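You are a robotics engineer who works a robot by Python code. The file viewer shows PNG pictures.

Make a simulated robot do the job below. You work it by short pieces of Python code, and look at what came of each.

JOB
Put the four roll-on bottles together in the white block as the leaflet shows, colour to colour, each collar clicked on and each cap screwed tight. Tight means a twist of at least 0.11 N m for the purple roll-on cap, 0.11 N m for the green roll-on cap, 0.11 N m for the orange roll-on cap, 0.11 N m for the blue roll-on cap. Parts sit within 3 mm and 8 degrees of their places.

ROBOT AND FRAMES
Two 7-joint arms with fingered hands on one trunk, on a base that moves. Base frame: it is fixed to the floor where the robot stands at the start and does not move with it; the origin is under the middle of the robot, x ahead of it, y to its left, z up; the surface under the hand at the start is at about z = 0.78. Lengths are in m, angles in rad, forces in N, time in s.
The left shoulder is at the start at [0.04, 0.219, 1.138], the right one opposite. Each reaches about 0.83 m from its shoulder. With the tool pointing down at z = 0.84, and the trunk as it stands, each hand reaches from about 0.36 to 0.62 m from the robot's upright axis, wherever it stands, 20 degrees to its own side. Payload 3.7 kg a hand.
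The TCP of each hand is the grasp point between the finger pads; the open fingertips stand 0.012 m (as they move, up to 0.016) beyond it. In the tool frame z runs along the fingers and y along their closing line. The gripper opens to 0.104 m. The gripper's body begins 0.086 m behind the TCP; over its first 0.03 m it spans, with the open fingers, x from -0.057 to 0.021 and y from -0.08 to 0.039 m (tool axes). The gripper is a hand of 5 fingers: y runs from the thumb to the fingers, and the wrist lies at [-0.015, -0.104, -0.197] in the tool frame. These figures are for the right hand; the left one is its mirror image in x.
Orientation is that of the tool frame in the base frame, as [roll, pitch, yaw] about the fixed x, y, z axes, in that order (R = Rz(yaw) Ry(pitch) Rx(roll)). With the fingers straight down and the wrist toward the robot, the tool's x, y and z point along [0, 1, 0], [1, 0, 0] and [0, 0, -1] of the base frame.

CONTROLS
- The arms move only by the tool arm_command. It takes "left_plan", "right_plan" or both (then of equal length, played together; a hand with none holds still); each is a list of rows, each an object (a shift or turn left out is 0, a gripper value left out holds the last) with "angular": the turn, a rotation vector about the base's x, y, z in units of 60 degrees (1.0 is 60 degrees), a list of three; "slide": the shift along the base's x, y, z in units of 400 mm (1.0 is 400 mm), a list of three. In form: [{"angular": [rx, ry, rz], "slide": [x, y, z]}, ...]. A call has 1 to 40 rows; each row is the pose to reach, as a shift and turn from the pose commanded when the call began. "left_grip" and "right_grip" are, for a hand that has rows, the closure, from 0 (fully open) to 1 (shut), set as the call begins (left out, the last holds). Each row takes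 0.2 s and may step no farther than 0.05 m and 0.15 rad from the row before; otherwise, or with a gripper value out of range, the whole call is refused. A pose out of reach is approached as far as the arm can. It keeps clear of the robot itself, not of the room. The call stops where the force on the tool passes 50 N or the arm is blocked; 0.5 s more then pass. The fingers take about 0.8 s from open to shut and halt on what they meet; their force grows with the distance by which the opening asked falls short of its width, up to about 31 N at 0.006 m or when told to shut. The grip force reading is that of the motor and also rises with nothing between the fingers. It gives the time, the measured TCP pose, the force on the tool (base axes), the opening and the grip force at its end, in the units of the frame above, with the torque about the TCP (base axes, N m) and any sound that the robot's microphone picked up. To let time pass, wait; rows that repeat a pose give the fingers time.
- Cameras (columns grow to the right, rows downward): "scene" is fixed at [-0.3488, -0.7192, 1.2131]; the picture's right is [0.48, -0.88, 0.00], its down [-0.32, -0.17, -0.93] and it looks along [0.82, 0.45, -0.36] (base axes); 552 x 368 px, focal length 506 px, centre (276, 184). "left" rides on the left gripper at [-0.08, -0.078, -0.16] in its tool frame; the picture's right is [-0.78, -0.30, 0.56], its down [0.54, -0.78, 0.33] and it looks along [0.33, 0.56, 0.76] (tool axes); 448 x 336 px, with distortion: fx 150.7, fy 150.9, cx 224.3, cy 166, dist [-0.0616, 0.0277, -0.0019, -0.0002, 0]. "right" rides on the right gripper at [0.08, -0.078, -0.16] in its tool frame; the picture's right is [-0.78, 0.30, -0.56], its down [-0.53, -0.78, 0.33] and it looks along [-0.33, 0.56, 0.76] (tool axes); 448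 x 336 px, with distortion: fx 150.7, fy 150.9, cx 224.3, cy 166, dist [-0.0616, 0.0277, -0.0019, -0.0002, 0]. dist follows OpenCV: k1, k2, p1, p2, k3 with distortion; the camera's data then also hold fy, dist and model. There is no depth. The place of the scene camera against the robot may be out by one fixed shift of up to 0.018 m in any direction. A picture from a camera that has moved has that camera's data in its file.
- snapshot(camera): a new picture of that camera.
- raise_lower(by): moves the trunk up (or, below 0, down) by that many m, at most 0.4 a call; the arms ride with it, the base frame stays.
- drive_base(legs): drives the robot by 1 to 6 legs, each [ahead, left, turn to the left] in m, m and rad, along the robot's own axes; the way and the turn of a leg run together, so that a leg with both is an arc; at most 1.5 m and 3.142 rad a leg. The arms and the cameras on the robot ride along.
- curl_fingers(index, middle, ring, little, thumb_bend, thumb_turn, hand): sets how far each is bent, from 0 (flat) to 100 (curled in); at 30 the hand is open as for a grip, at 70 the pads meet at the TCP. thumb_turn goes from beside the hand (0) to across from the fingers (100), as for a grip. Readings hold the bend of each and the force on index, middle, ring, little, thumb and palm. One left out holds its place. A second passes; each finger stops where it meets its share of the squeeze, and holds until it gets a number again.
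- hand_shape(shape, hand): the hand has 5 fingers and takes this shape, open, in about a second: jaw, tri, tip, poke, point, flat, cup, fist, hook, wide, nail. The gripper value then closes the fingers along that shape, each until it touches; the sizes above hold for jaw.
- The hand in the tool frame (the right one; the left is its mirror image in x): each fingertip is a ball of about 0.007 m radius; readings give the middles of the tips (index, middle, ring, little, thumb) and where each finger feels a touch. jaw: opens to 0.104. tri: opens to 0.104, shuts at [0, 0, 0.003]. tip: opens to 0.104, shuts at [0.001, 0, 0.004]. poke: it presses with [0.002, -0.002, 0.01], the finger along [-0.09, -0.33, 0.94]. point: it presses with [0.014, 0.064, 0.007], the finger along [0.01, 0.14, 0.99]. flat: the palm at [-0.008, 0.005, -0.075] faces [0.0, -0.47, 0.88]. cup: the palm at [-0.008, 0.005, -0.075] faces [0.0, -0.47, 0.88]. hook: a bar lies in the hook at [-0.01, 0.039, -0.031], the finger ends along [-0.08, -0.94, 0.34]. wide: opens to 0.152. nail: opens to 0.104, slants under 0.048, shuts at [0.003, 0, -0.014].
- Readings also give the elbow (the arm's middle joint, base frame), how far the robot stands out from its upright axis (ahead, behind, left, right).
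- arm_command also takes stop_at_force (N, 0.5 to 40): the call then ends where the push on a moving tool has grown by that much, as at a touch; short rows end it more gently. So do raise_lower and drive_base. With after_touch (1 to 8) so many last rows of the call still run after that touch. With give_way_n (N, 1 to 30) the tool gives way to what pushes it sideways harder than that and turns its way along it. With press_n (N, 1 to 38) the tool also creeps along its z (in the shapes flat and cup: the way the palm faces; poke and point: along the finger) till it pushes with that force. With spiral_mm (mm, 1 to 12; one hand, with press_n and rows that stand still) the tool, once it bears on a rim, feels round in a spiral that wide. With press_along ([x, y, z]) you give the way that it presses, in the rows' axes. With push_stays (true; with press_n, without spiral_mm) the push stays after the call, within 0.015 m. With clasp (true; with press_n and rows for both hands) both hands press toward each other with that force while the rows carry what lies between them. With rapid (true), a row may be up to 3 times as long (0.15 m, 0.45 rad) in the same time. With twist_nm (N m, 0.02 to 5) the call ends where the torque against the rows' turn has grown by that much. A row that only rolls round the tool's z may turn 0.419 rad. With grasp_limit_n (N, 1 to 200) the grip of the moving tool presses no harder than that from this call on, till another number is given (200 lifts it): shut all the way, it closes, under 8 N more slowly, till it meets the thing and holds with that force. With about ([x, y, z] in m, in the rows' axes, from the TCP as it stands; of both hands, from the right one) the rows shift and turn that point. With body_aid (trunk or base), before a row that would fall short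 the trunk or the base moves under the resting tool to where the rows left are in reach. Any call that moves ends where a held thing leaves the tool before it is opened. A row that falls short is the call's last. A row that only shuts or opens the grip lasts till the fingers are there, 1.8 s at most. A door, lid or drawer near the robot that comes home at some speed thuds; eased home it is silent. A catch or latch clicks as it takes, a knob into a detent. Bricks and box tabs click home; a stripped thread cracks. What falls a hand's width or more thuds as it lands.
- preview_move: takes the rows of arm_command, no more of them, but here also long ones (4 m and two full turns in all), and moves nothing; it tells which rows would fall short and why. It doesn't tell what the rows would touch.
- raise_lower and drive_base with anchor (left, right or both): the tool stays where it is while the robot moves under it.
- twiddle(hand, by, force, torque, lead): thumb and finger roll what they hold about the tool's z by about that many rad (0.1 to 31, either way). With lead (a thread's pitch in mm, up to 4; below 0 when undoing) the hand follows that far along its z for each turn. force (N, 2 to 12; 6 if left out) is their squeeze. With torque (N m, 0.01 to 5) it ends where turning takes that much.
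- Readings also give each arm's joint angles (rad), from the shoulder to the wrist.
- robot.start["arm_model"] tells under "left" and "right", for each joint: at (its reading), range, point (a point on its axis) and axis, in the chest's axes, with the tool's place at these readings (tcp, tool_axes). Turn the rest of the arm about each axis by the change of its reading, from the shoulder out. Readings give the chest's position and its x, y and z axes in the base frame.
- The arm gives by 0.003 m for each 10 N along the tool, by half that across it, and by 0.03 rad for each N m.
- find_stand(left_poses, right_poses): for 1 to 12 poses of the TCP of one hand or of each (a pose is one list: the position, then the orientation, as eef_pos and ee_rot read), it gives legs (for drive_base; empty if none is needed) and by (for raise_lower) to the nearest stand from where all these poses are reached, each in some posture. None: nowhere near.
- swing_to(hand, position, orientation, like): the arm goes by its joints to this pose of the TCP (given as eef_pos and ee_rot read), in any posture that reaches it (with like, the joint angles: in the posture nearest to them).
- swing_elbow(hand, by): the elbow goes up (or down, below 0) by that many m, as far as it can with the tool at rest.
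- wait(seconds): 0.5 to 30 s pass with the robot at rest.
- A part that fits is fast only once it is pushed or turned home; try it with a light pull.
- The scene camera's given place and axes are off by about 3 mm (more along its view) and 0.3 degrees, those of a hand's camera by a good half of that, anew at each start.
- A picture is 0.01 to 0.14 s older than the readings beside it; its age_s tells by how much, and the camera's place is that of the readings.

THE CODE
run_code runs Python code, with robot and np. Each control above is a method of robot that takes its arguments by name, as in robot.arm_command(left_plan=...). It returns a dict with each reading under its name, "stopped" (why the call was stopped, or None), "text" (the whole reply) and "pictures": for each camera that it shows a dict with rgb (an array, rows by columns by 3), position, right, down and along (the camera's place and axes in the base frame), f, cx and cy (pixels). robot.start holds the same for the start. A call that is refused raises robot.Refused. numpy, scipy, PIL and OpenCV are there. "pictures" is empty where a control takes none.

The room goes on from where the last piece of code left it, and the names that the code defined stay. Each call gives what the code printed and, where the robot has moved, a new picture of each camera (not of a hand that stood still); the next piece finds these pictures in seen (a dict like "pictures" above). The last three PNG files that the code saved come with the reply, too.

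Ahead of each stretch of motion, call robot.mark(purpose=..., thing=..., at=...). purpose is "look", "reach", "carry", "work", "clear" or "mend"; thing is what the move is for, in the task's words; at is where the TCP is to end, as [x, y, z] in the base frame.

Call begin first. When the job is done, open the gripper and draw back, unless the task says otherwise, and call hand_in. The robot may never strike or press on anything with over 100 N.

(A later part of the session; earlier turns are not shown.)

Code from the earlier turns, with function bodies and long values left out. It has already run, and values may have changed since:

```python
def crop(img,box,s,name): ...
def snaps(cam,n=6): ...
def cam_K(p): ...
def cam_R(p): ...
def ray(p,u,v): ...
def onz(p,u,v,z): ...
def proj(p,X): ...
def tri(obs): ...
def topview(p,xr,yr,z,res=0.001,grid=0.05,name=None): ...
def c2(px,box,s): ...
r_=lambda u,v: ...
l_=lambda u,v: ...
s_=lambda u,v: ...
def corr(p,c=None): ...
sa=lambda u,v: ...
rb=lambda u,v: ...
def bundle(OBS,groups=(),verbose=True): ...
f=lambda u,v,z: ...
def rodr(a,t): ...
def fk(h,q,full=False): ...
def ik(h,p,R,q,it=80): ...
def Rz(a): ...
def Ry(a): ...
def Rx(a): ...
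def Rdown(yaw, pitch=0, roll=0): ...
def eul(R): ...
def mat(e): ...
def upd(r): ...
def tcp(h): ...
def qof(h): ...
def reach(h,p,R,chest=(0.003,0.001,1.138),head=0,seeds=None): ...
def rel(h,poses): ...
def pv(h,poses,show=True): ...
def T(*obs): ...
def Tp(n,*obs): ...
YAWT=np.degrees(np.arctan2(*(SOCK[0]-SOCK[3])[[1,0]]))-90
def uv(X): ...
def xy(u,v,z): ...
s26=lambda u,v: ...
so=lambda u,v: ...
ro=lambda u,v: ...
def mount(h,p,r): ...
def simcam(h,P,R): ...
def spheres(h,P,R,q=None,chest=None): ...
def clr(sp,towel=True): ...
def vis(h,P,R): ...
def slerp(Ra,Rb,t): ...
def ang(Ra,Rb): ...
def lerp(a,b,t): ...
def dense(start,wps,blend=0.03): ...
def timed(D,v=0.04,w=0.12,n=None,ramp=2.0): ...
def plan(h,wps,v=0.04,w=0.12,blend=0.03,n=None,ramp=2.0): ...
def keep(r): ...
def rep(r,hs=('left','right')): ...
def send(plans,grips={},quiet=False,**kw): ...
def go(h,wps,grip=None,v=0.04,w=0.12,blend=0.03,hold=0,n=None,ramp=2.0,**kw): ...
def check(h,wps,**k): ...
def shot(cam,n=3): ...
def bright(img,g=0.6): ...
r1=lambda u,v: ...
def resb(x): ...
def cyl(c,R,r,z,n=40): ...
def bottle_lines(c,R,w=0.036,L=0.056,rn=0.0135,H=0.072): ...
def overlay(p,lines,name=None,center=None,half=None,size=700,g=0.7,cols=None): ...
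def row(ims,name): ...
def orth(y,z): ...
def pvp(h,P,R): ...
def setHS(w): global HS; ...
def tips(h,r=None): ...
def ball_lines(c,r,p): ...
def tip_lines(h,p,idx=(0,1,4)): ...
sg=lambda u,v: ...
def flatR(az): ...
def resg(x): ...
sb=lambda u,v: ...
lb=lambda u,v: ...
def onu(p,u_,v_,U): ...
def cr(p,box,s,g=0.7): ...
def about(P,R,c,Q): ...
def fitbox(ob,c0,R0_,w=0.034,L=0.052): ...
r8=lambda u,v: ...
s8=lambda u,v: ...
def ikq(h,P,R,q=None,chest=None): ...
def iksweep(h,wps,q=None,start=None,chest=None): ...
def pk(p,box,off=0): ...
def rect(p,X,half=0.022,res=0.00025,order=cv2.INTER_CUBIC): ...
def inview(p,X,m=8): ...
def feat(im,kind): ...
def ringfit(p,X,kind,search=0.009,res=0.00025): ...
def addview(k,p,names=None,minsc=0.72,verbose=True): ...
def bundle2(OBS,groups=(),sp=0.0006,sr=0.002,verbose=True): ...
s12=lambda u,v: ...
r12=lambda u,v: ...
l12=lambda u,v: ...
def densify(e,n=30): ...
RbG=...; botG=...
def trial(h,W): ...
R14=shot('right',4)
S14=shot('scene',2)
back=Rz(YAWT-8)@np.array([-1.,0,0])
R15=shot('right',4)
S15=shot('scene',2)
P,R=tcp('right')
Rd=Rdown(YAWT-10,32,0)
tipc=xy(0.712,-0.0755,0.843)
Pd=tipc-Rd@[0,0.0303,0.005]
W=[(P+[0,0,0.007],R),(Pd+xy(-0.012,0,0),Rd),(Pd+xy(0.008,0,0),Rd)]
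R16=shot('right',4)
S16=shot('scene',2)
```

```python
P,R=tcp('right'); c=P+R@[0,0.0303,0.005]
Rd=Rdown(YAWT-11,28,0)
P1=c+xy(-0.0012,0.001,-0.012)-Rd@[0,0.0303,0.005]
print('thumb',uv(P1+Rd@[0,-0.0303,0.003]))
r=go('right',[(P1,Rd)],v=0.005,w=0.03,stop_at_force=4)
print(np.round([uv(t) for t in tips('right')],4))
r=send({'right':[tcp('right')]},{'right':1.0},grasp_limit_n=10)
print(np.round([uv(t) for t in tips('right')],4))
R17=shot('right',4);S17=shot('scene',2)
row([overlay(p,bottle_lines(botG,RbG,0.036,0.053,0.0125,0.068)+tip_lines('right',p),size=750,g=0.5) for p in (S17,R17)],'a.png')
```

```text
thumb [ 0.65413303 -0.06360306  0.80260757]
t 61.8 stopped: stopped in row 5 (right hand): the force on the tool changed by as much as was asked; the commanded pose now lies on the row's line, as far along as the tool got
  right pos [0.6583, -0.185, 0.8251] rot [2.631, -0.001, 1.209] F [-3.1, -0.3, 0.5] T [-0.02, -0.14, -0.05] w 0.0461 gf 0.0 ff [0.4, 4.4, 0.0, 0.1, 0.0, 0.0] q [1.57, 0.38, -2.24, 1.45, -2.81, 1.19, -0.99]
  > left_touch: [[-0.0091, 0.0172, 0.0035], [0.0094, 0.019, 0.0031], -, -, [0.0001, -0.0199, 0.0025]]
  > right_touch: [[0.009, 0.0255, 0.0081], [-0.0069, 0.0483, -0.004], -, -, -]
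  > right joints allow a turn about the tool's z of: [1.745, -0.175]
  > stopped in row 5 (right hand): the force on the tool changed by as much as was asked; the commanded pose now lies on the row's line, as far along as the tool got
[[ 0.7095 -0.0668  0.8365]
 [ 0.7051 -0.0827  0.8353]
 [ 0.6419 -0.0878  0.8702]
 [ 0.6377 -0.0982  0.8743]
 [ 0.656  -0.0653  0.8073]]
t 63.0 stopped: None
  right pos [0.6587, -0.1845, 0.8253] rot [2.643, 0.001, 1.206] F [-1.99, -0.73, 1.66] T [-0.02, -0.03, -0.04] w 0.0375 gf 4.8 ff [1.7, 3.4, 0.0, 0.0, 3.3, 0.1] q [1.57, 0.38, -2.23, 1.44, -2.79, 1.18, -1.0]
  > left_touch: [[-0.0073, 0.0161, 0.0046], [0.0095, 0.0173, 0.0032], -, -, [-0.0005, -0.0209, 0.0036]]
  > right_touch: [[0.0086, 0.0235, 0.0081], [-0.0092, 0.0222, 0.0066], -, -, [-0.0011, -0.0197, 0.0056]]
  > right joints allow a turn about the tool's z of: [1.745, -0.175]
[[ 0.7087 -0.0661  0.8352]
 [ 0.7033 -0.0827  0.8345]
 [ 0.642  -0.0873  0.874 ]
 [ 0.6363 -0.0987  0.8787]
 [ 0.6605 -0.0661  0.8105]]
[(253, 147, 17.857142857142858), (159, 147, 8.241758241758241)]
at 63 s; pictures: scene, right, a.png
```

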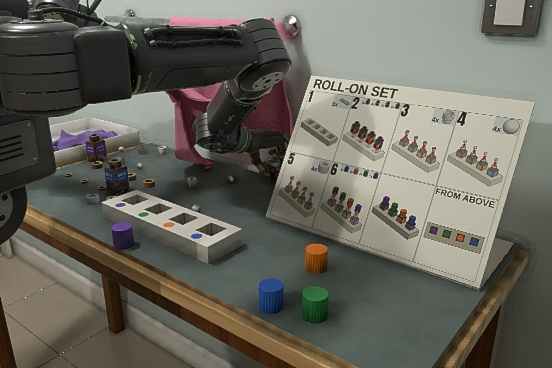

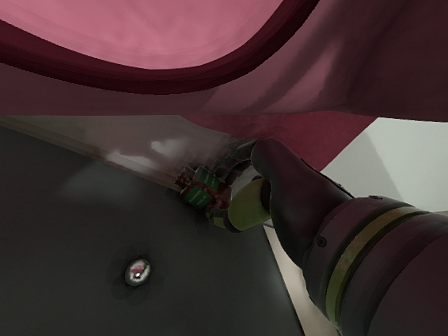

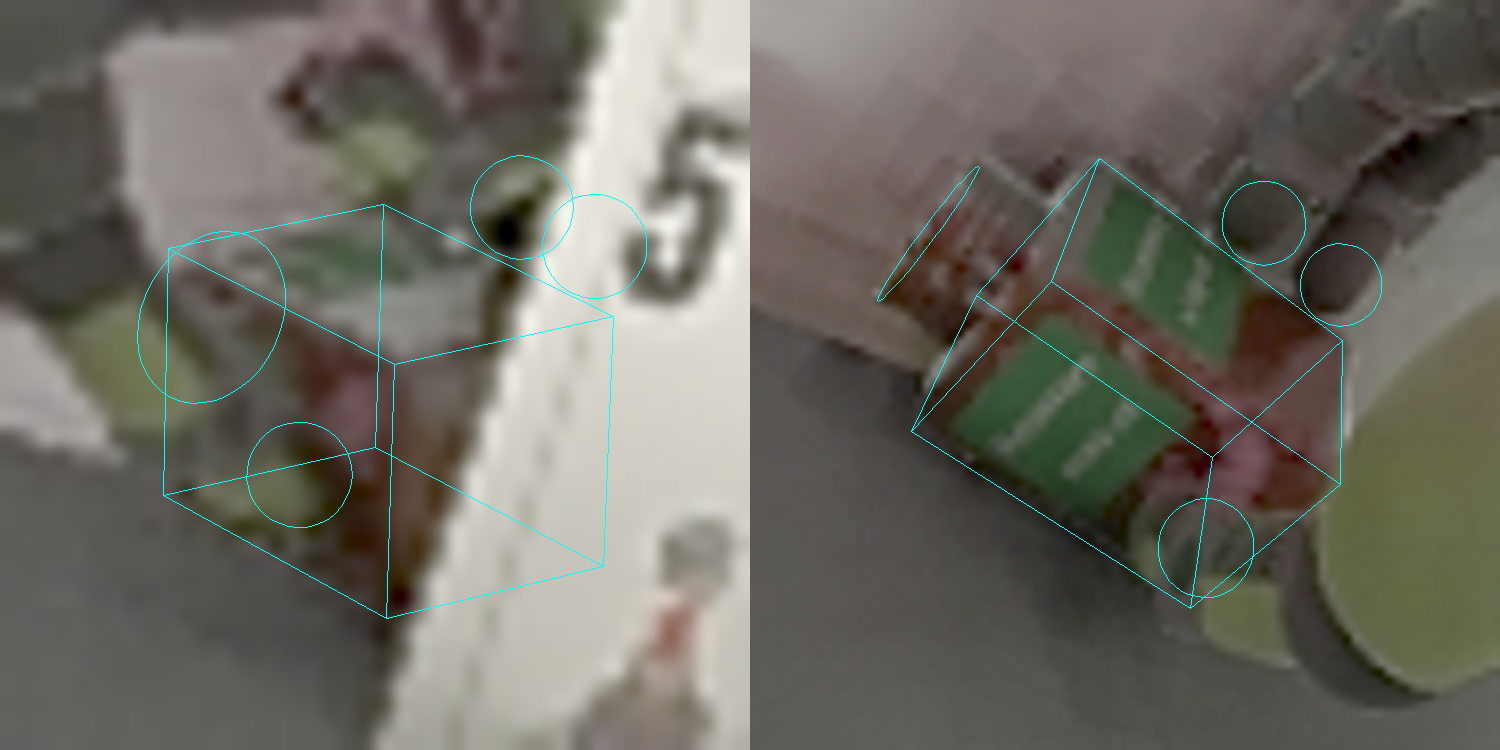

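```python
P,R=tcp('right'); inh=(R.T@(botG-P),R.T@RbG)
P1=P+xy(-0.05,-0.012,0.001)
robot.mark(purpose='carry',thing='green bottle',at=(P+xy(-0.15,-0.025,0)).tolist())
r=go('right',[(P1,R)],v=0.012,hold=1)
R18=shot('right',4);S18=shot('scene',2); P,R=tcp('right')
row([overlay(p,bottle_lines(P+R@inh[0],R@inh[1],0.036,0.053,0.0125,0.068)+tip_lines('right',p),size=750,g=0.5) for p in (S18,R18)],'a.png')
```

```text
t 65.1 stopped: None
  right pos [0.6082, -0.1862, 0.8259] rot [2.64, 0.0, 1.21] F [3.0, 0.6, 3.5] T [-0.09, -0.1, 0.0] w 0.035 gf 9.7 ff [3.5, 8.3, 0.0, 0.0, 5.1, 0.0] q [1.6, 0.46, -2.25, 1.68, -2.85, 1.33, -0.94]
  > left_touch: [[-0.0071, 0.0171, 0.0041], [0.0092, 0.0181, 0.0027], -, -, [-0.0002, -0.02, 0.0034]]
  > right_touch: [[0.0111, 0.026, 0.0117], [-0.0074, 0.0252, 0.0107], -, -, [-0.0012, -0.0136, 0.0041]]
  > right joints allow a turn about the tool's z of: [5.411, -0.175]
[(243, 153, 17.441860465116278), (157, 147, 8.241758241758241)]
at 65 s; pictures: scene, right, a.png
```

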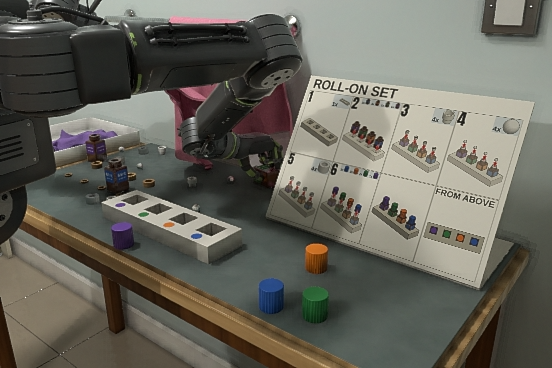

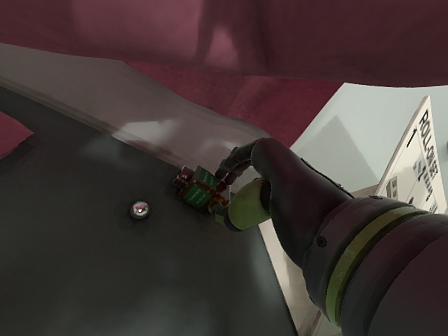

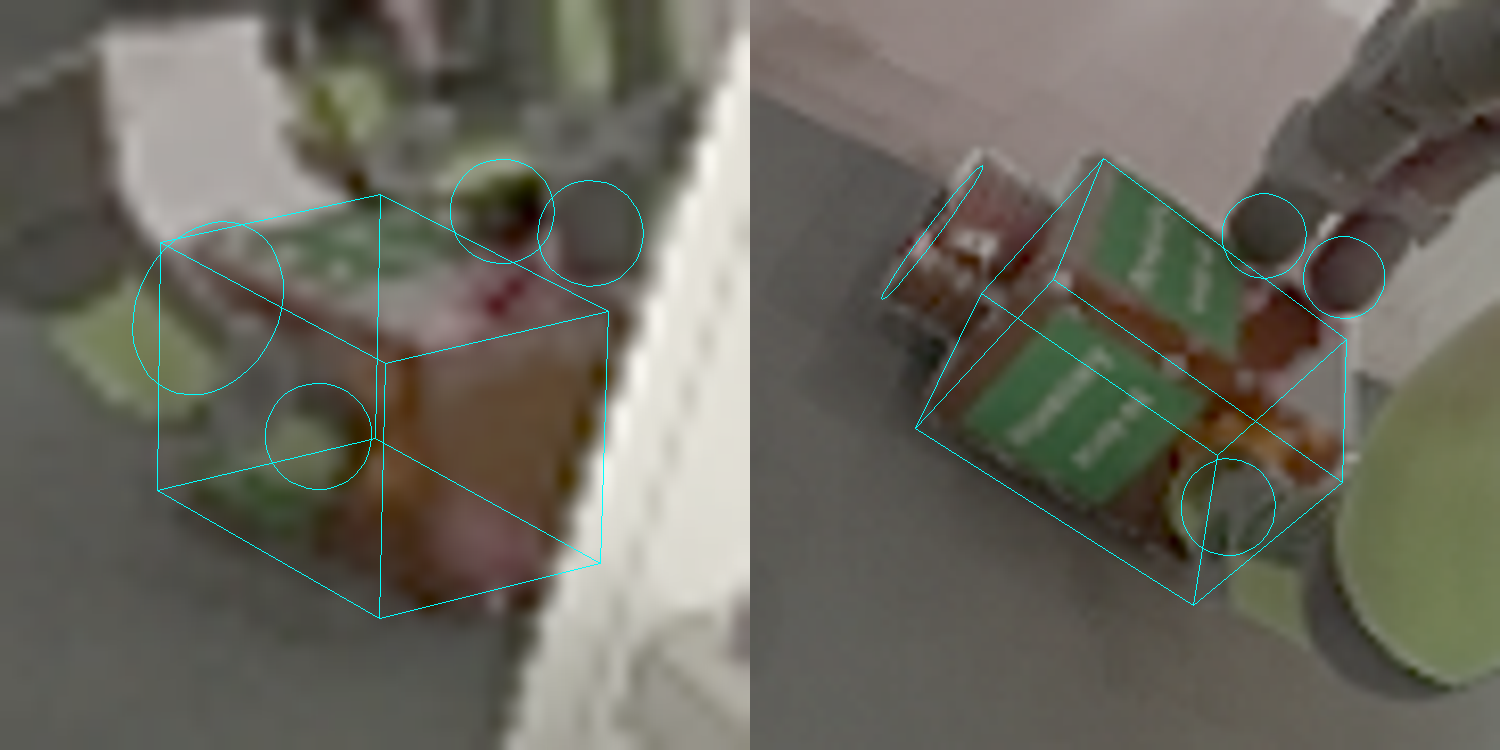

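```python
a18=pk(S18,(243,153,17.442)); b18=pk(R18,(157,147,8.2418),750)
botG,RbG=fitbox([('sDL',a18(190,505)),('bDL',a18(392,615)),('sTL',a18(180,265)),('bTL',a18(395,358)),('sTR',a18(365,205)),
('sDL',b18(925,425)),('bTR',b18(1345,345)),('sTR',b18(1100,158)),('sTL',b18(1050,275))],P+R@inh[0],R@inh[1],w=0.035,L=0.052)
print(uv(botG).round(4),RbG.round(3),np.degrees(np.arctan2(RbG[1,2],RbG[0,2]))-YAWT)
azG=np.degrees(np.arctan2(RbG[1,2],RbG[0,2]))
Rg=Rdown(azG-90,19,0); Pg=botG+RbG[:,2]*0.024; Pg[2]=0.8165
print(uv(Pg))
P,R=tcp('right')
Pe=xy(0.49,-0.10,0.8175)
trial('right',[(Pg+[0,0,0.008],Rg),(Pg,Rg),(Pg+xy(-0.02,-0.03,0.01),Rg),(Pe+[0,0,0.01],Rg),(Pe,Rg)])
ps=[(P+[0,0,0.001],R)]*2+plan('right',[((P+Pg)/2+[0,0,0.004],slerp(R,Rg,0.6)),(Pg,Rg)],v=0.008,w=0.05,blend=0.004)
r=send({'right':ps},{'right':0.49})
R19=shot('right',4);S19=shot('scene',2)
row([overlay(p,bottle_lines(botG,RbG,0.036,0.053,0.0125,0.068)+tip_lines('right',p),size=750,g=0.5) for p in (S19,R19)],'a.png')
```

```text
res [-0.4 -0.4  0.1 -0.1 -0.  -0.6 -0.1  0.3  1.8  0.2 -0.1 -0.1 -0.  -1.
  0.2  0.7 -0.2  0.4 -0.   0.  -0. ]
[ 0.634  -0.0939  0.8099] [[ 0.008  0.893  0.45 ]
 [-0.002 -0.45   0.893]
 [ 1.    -0.007 -0.002]] 73.06994268240392
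[ 0.64103047 -0.0709493   0.8165    ]
8 every row is in reach | q [ 1.59  0.53 -2.24  2.11 -2.7   1.66 -0.79] 0.0001 0.006 ('table', 3)
t 67.3 stopped: None
  right pos [0.6176, -0.1806, 0.8158] rot [2.819, -0.002, 1.103] F [-0.4, 1.4, 0.3] T [0.01, 0.04, 0.01] w 0.0535 gf 0.1 ff [0.0, 0.0, 0.0, 0.0, 0.5, 0.1] q [1.59, 0.41, -2.17, 1.54, -2.58, 1.26, -1.06]
  > left_touch: [[-0.0082, 0.0176, 0.0046], [0.0089, 0.0185, 0.0025], -, -, [-0.0002, -0.0202, 0.0033]]
  > right_touch: [-, -, -, -, [0.0034, -0.0386, 0.0118]]
  > right joints allow a turn about the tool's z of: [1.745, -1.222]
[(243, 152, 15.957446808510639), (166, 150, 8.333333333333334)]
at 67 s; pictures: scene, right, a.png
```

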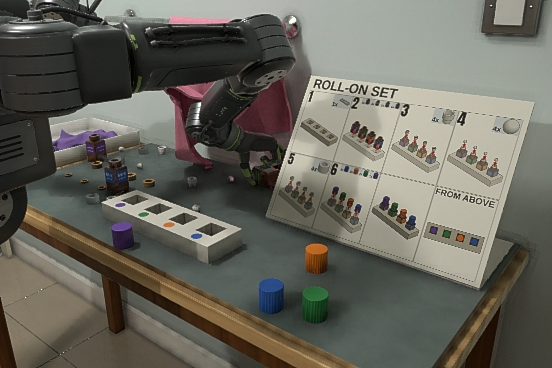

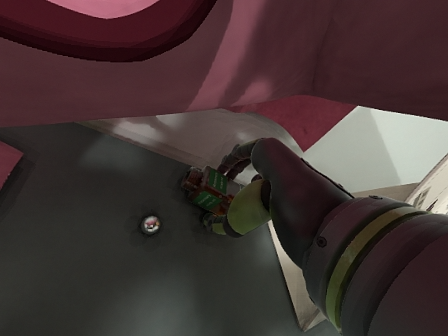

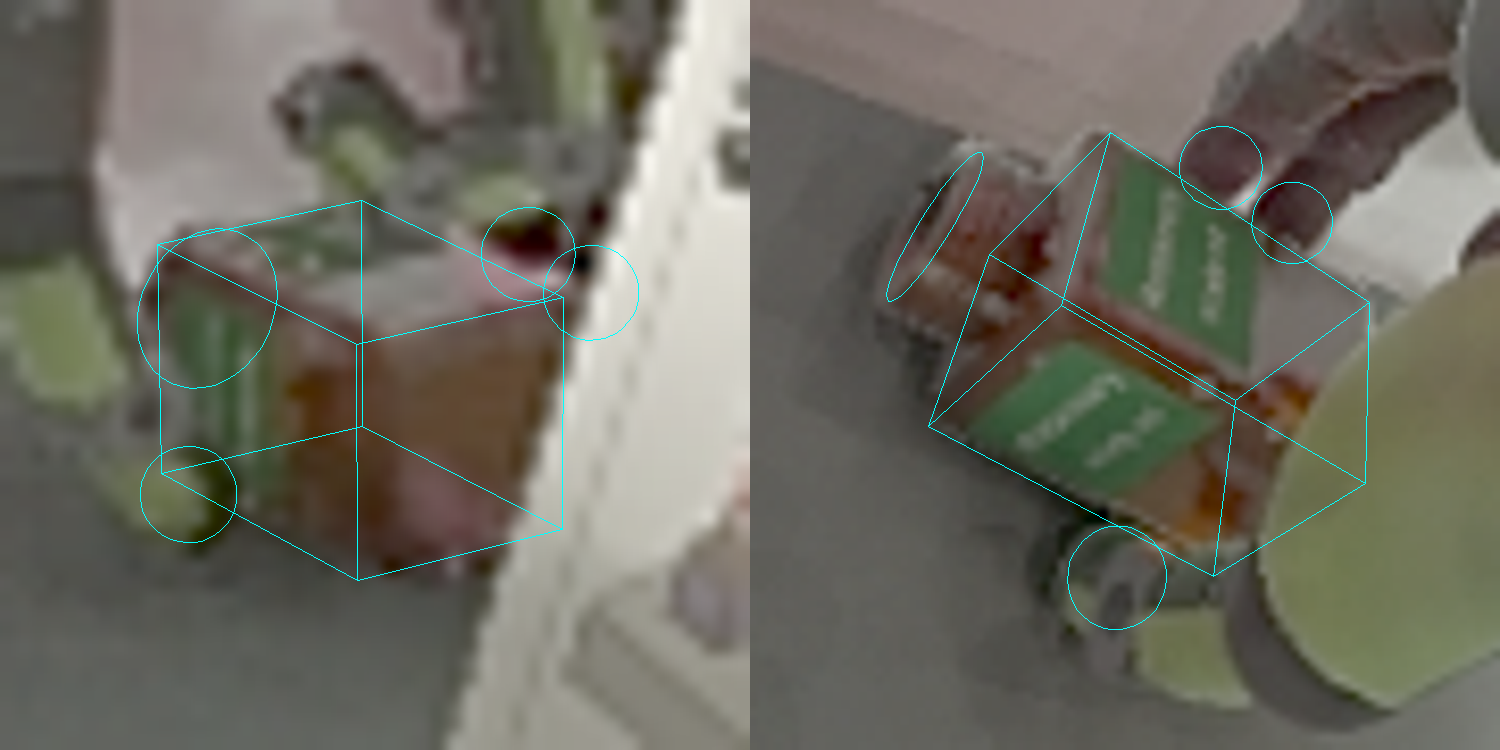

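```python
ZT=0.792
r=send({'right':[tcp('right')]},{'right':1.0},grasp_limit_n=12)
P,R=tcp('right'); inh=(R.T@(botG-P),R.T@RbG)
if r['right_width']>0.028:
    Pe=xy(0.49,-0.10,P[2])
    r=go('right',[(P+xy(-0.025,-0.022,0.012),R),(Pe+xy(0.01,0,0.012),R),(Pe+[0,0,0.0015],R)],v=0.025,blend=0.015,hold=2)
R20=shot('right',4);S20=shot('scene',2); P,R=tcp('right')
row([overlay(p,bottle_lines(P+R@inh[0],R@inh[1],0.036,0.053,0.0125,0.068)+tip_lines('right',p),size=750,g=0.5) for p in (S20,R20)],'a.png')
```

```text
t 68.6 stopped: None
  right pos [0.6174, -0.181, 0.8155] rot [2.819, -0.002, 1.103] F [0.2, -0.07, 0.24] T [0.01, 0.03, -0.01] w 0.0378 gf 12.3 ff [3.1, 2.9, 0.0, 0.0, 6.5, 0.0] q [1.59, 0.41, -2.17, 1.54, -2.58, 1.26, -1.06]
  > left_touch: [[-0.0077, 0.0165, 0.0045], [0.0086, 0.0184, 0.0027], -, -, [-0.0001, -0.0201, 0.0024]]
  > right_touch: [[0.0098, 0.0194, 0.002], [-0.0097, 0.0204, 0.0019], -, -, [0.0004, -0.02, 0.0041]]
  > right joints allow a turn about the tool's z of: [1.745, -1.222]
t 71.0 stopped: None
  right pos [0.4658, -0.1809, 0.8168] rot [2.816, 0.0, 1.103] F [-0.25, 0.11, -0.47] T [0.01, 0.05, 0.01] w 0.0355 gf 11.8 ff [5.7, 4.7, 0.0, 0.1, 10.5, 0.0] q [1.59, 0.54, -2.23, 2.12, -2.7, 1.66, -0.8]
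  > left_touch: [[-0.0076, 0.0178, 0.004], [0.0096, 0.018, 0.004], -, -, [0.0005, -0.0202, 0.0033]]
  > right_touch: [[0.0075, 0.019, 0.0021], [-0.0086, 0.0198, 0.0016], -, -, [0.0, -0.0204, 0.0037]]
  > right joints allow a turn about the tool's z of: [5.236, -0.349]
[(207, 175, 16.304347826086957), (166, 149, 8.620689655172415)]
at 71 s; pictures: scene, right, a.png
```

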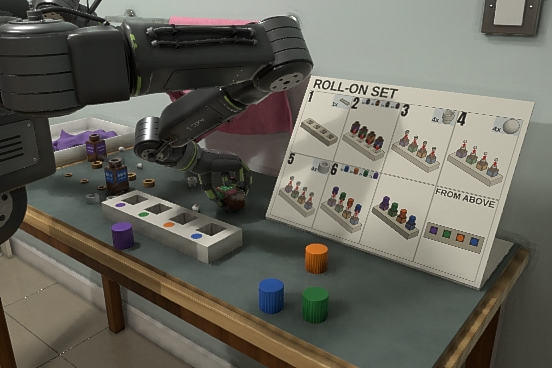

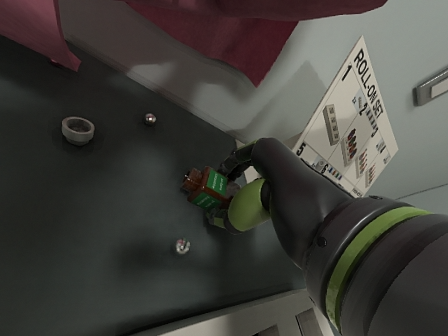

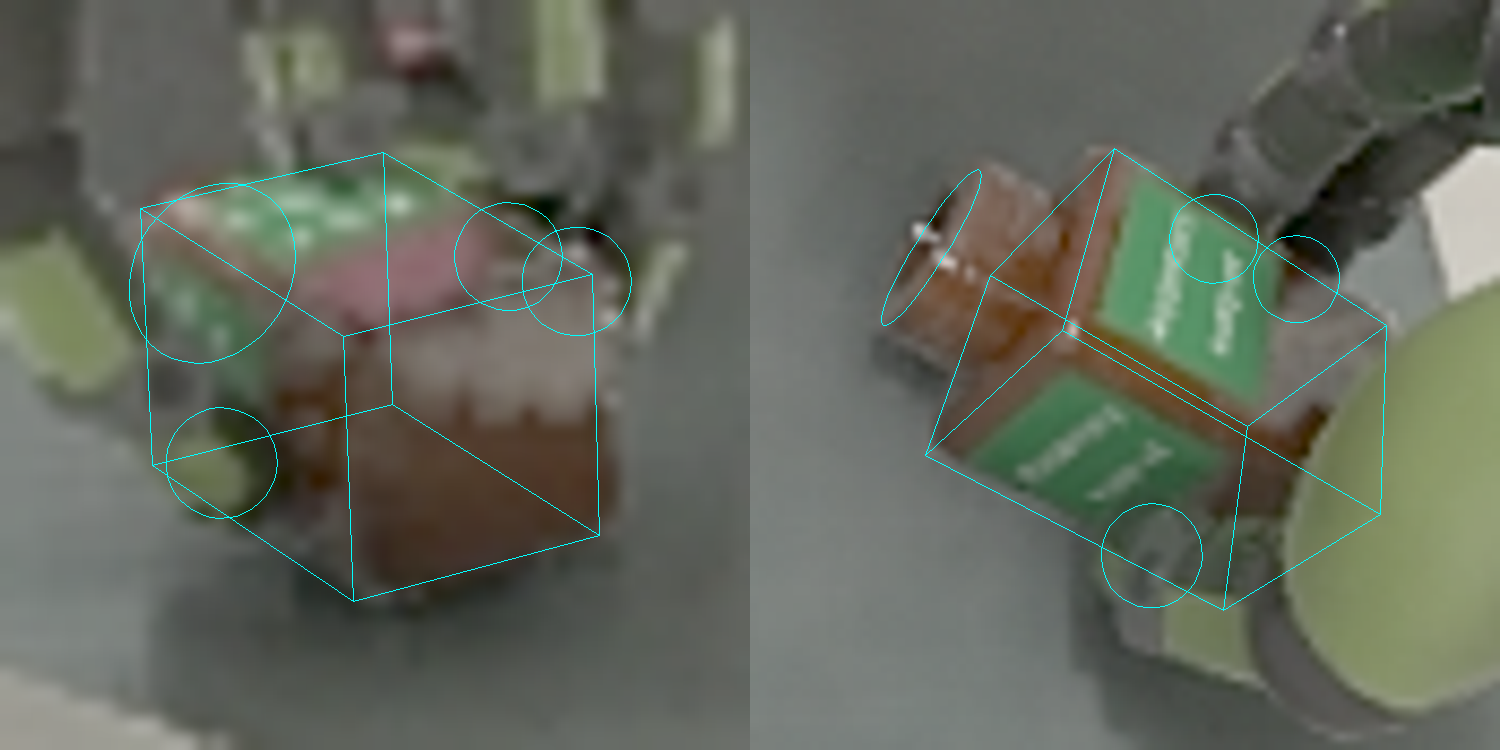

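```python
P,R=tcp('right')
for tgt,a in (((0.44,-0.13,0.96),(40,10,20)),((0.44,-0.11,0.97),(50,15,20)),((0.43,-0.10,0.97),(55,25,15))):
    trial('right',[(P+[0,0,0.05],R),(xy(*tgt),Rdown(YAWT+a[0],a[1],a[2]))])
    q,e=iksweep('right',[(P+[0,0,0.05],R),(xy(*tgt),Rdown(YAWT+a[0],a[1],a[2]))]); print('   ',[uv(c).round(2).tolist() for c,r_ in spheres('right',xy(*tgt),Rdown(YAWT+a[0],a[1],a[2]),q)[7:]])
print([uv(c).round(2).tolist() for c,r_ in spheres('left',*tcp('left'),qof('left'))[7:]])
```

```text
12 every row is in reach | q [ 2.36  1.31 -2.52  2.2  -1.45  0.45 -2.77] 0.0 0.014 ('table', 3)
    [[0.49, -0.16, 0.99], [0.47, -0.15, 1.04], [0.49, -0.17, 1.03], [0.41, -0.19, 1.03], [0.44, -0.19, 1.05], [0.41, -0.23, 1.08], [0.38, -0.27, 1.12], [0.34, -0.18, 1.12], [0.37, -0.21, 1.11], [0.2, -0.5, 1.19], [0.24, -0.45, 1.18], [0.28, -0.41, 1.16], [0.31, -0.36, 1.15], [0.35, -0.32, 1.13], [0.38, -0.28, 1.12]]
14 every row is in reach | q [ 0.6   1.22 -0.53  2.16 -1.54  0.89 -2.97] 0.0003 0.014 ('table', 3)
    [[0.49, -0.14, 1.0], [0.46, -0.13, 1.05], [0.49, -0.15, 1.04], [0.42, -0.18, 1.04], [0.45, -0.18, 1.06], [0.42, -0.23, 1.09], [0.4, -0.27, 1.12], [0.34, -0.18, 1.12], [0.37, -0.2, 1.11], [0.21, -0.49, 1.05], [0.25, -0.44, 1.06], [0.28, -0.4, 1.08], [0.32, -0.36, 1.09], [0.36, -0.31, 1.11], [0.4, -0.27, 1.12]]
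14 right hand would fall short: row 14 (row 14: joint 7 at its end (1 is at the shoulder); short by 0.004 m and 0.035 rad; another posture of the arm reaches the last pose; with body_aid the robot looks  | q [ 1.6   1.42 -1.76  2.28 -1.57  0.35 -2.97] 0.0087 0.014 ('table', 3)
    [[0.47, -0.13, 1.01], [0.44, -0.12, 1.05], [0.47, -0.14, 1.05], [0.4, -0.17, 1.03], [0.42, -0.17, 1.05], [0.39, -0.22, 1.07], [0.37, -0.27, 1.1], [0.31, -0.19, 1.1], [0.34, -0.21, 1.09], [0.2, -0.51, 1.14], [0.23, -0.46, 1.13], [0.26, -0.41, 1.12], [0.3, -0.36, 1.11], [0.33, -0.31, 1.11], [0.36, -0.27, 1.1]]
[[0.45, 0.16, 1.06], [0.46, 0.15, 1.11], [0.44, 0.18, 1.09], [0.4, 0.11, 1.11], [0.4, 0.15, 1.12], [0.35, 0.14, 1.16], [0.31, 0.14, 1.2], [0.38, 0.08, 1.22], [0.37, 0.1, 1.2], [0.26, 0.4, 1.07], [0.27, 0.35, 1.1], [0.28, 0.3, 1.12], [0.29, 0.25, 1.15], [0.29, 0.19, 1.17], [0.3, 0.14, 1.2]]
at 71 s; pictures: scene
```

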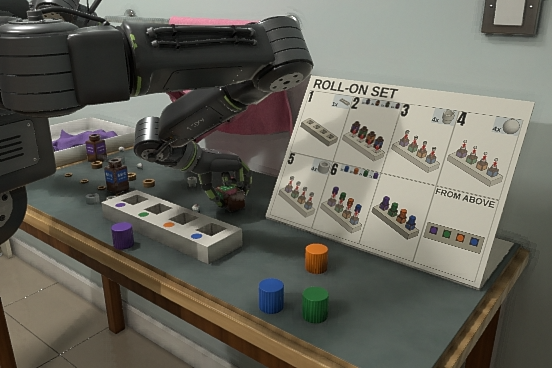

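```python
P,R=tcp('right'); botG,RbG=P+R@inh[0],R@inh[1]
W=[(P+[0,0,0.05],R),(xy(0.49,-0.13,0.905),Rdown(YAWT+8,5,30))]
trial('right',W)
robot.mark(purpose='clear',thing='green bottle',at=W[-1][0].tolist())
r=send({'right':[(P,R)]*3+plan('right',W)},{'right':0.45})
r=upd(robot.wait(seconds=0.7))
R21=shot('right',4);S21=shot('scene',3);L21=shot('left',4)
cr(S21,(120,40,320,230),6).save('a.png'); cr(R21,(0,0,448,336),3,0.6).save('b.png'); cr(L21,(190,130,370,270),7).save('c.png')
```

```text
10 every row is in reach | q [ 1.97  1.24 -2.33  2.17 -2.45  0.49 -1.44] 0.0 0.013 ('table', 3)
t 75.6 stopped: None
  right pos [0.4601, -0.211, 0.9043] rot [3.056, -0.52, 1.539] F [1.4, -0.2, 0.0] T [0.03, -0.01, 0.0] w 0.0576 gf 0.0 ff [0.0, 0.0, 0.1, 0.0, 0.1, 0.0] q [1.81, 1.28, -2.14, 2.18, -2.38, 0.53, -1.55]
  > left_touch: [[-0.008, 0.0164, 0.0038], [0.009, 0.0186, 0.0031], -, -, [0.0, -0.0196, 0.0032]]
  > right joints allow a turn about the tool's z of: [5.76, -0.349]
at 76 s; pictures: scene, right, a.png, b.png, c.png
```

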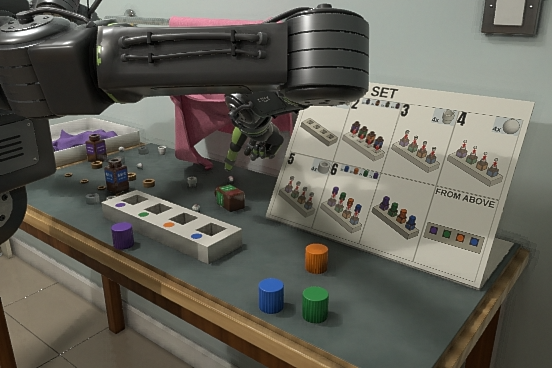

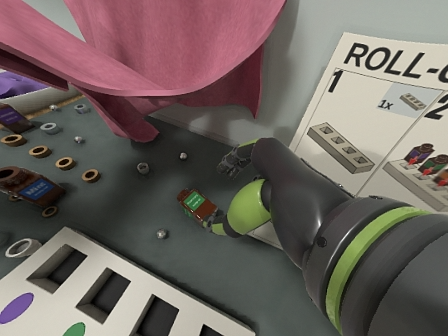

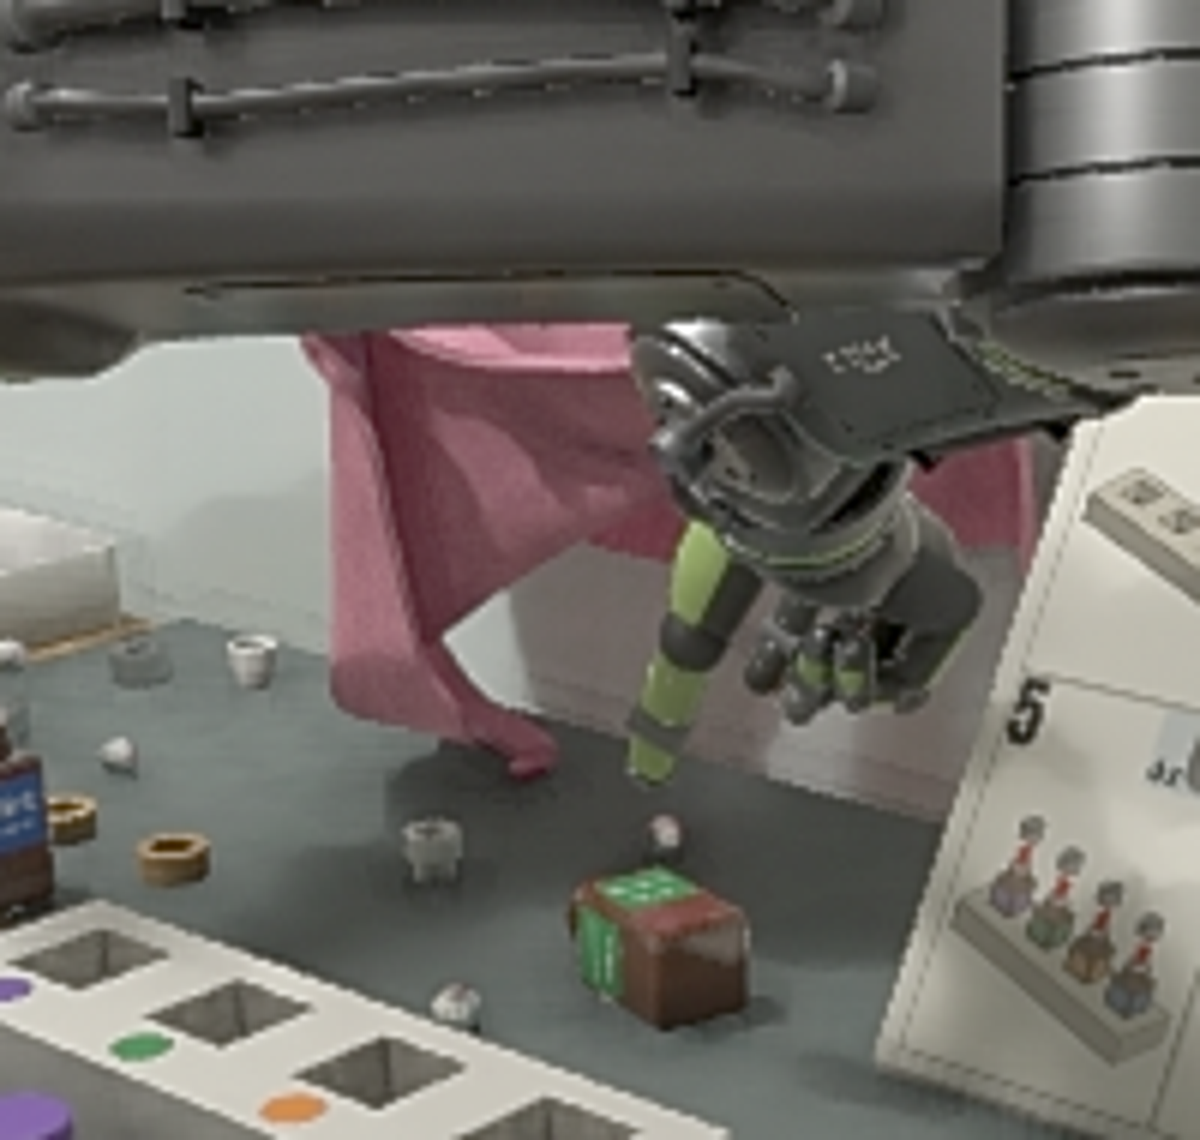

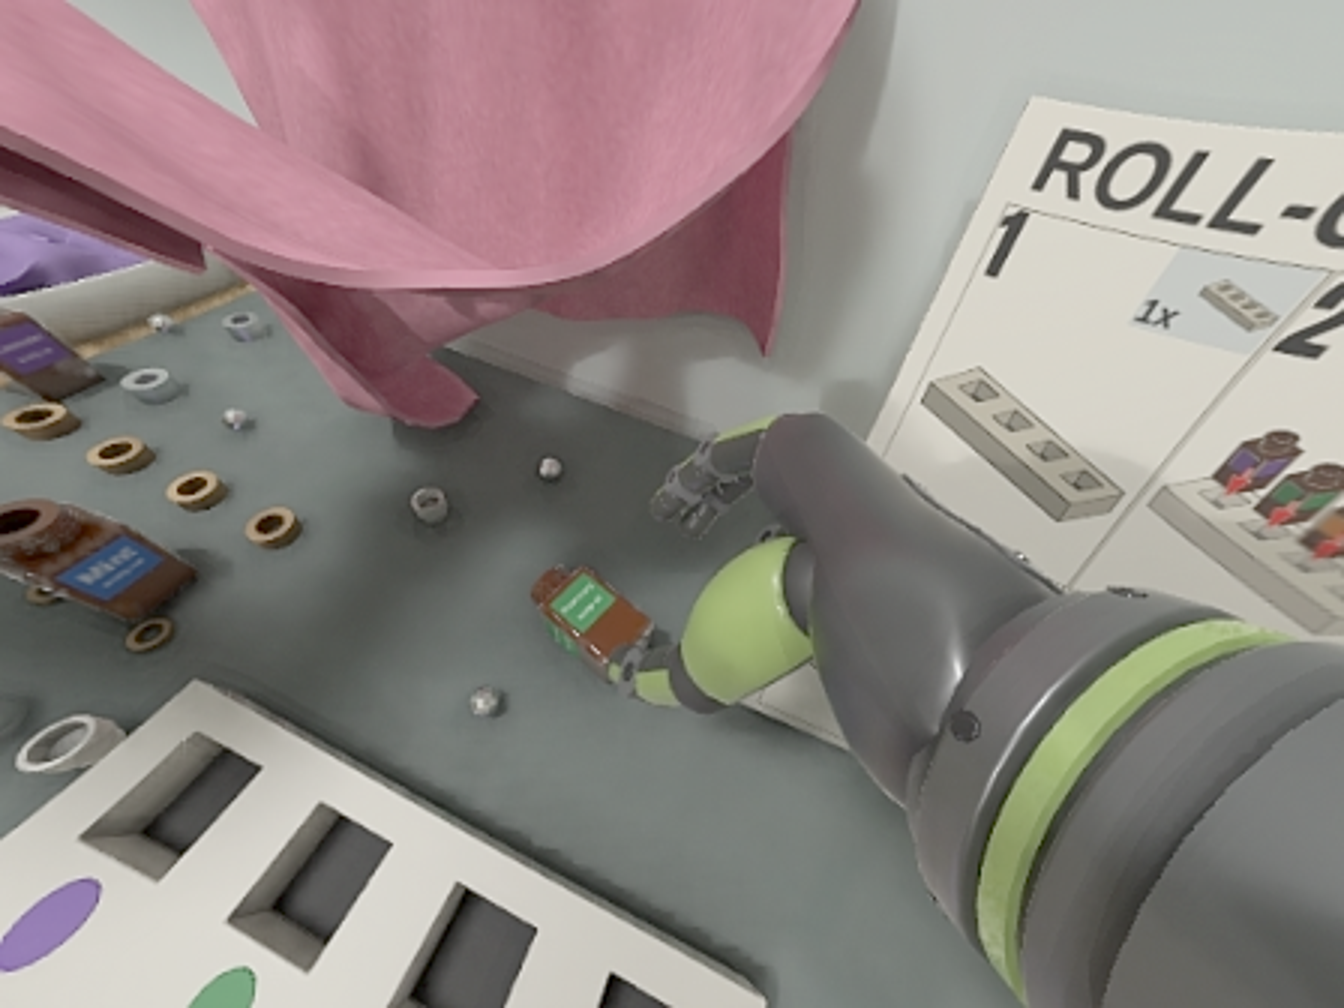

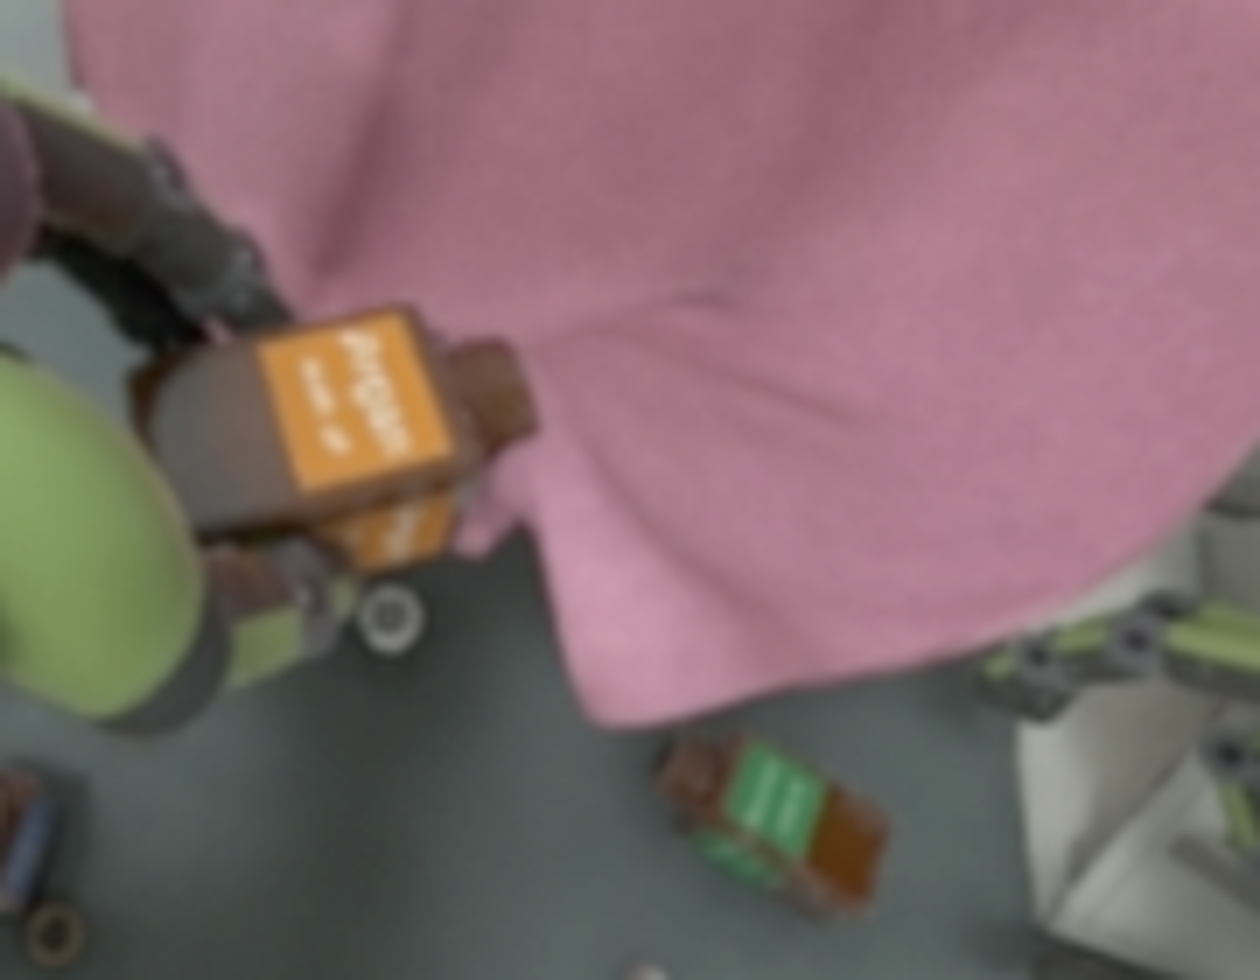

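```python
P,R=tcp('left'); Pl=xy(0.505,0.045,0.94)
trial('left',[(Pl,R)])
robot.mark(purpose='mend',thing='orange bottle caught on the towel',at=Pl.tolist())
r=go('left',[(Pl,R)],v=0.02,hold=3)
r=upd(robot.wait(seconds=0.5))
R22=shot('right',4);S22=shot('scene',3);L22=shot('left',4)
cr(S22,(140,80,300,230),7).save('a.png'); cr(R22,(0,0,300,240),4.5,0.6).save('b.png'); cr(L22,(190,110,400,290),6).save('c.png')
```

```text
6 every row is in reach | q [ 1.14  0.36 -1.28  1.97  0.41 -1.53  2.08] 0.0001 0.131 ('table', 1)
t 78.8 stopped: None
  left pos [0.5043, -0.0409, 0.9382] rot [-3.142, 0.637, 2.022] F [0.25, -0.26, -0.83] T [0.03, -0.03, -0.07] w 0.0287 gf 25.1 ff [13.9, 11.1, 0.0, 0.1, 24.8, 0.1] q [1.14, 0.36, -1.27, 1.99, 0.41, -1.55, 2.07]
  > left_touch: [[-0.0078, 0.017, 0.0042], [0.0091, 0.0179, 0.0034], -, -, [-0.0004, -0.0197, 0.0036]]
  > left joints allow a turn about the tool's z of: [6.283, -1.222]
at 79 s; pictures: scene, left, a.png, b.png, c.png
```

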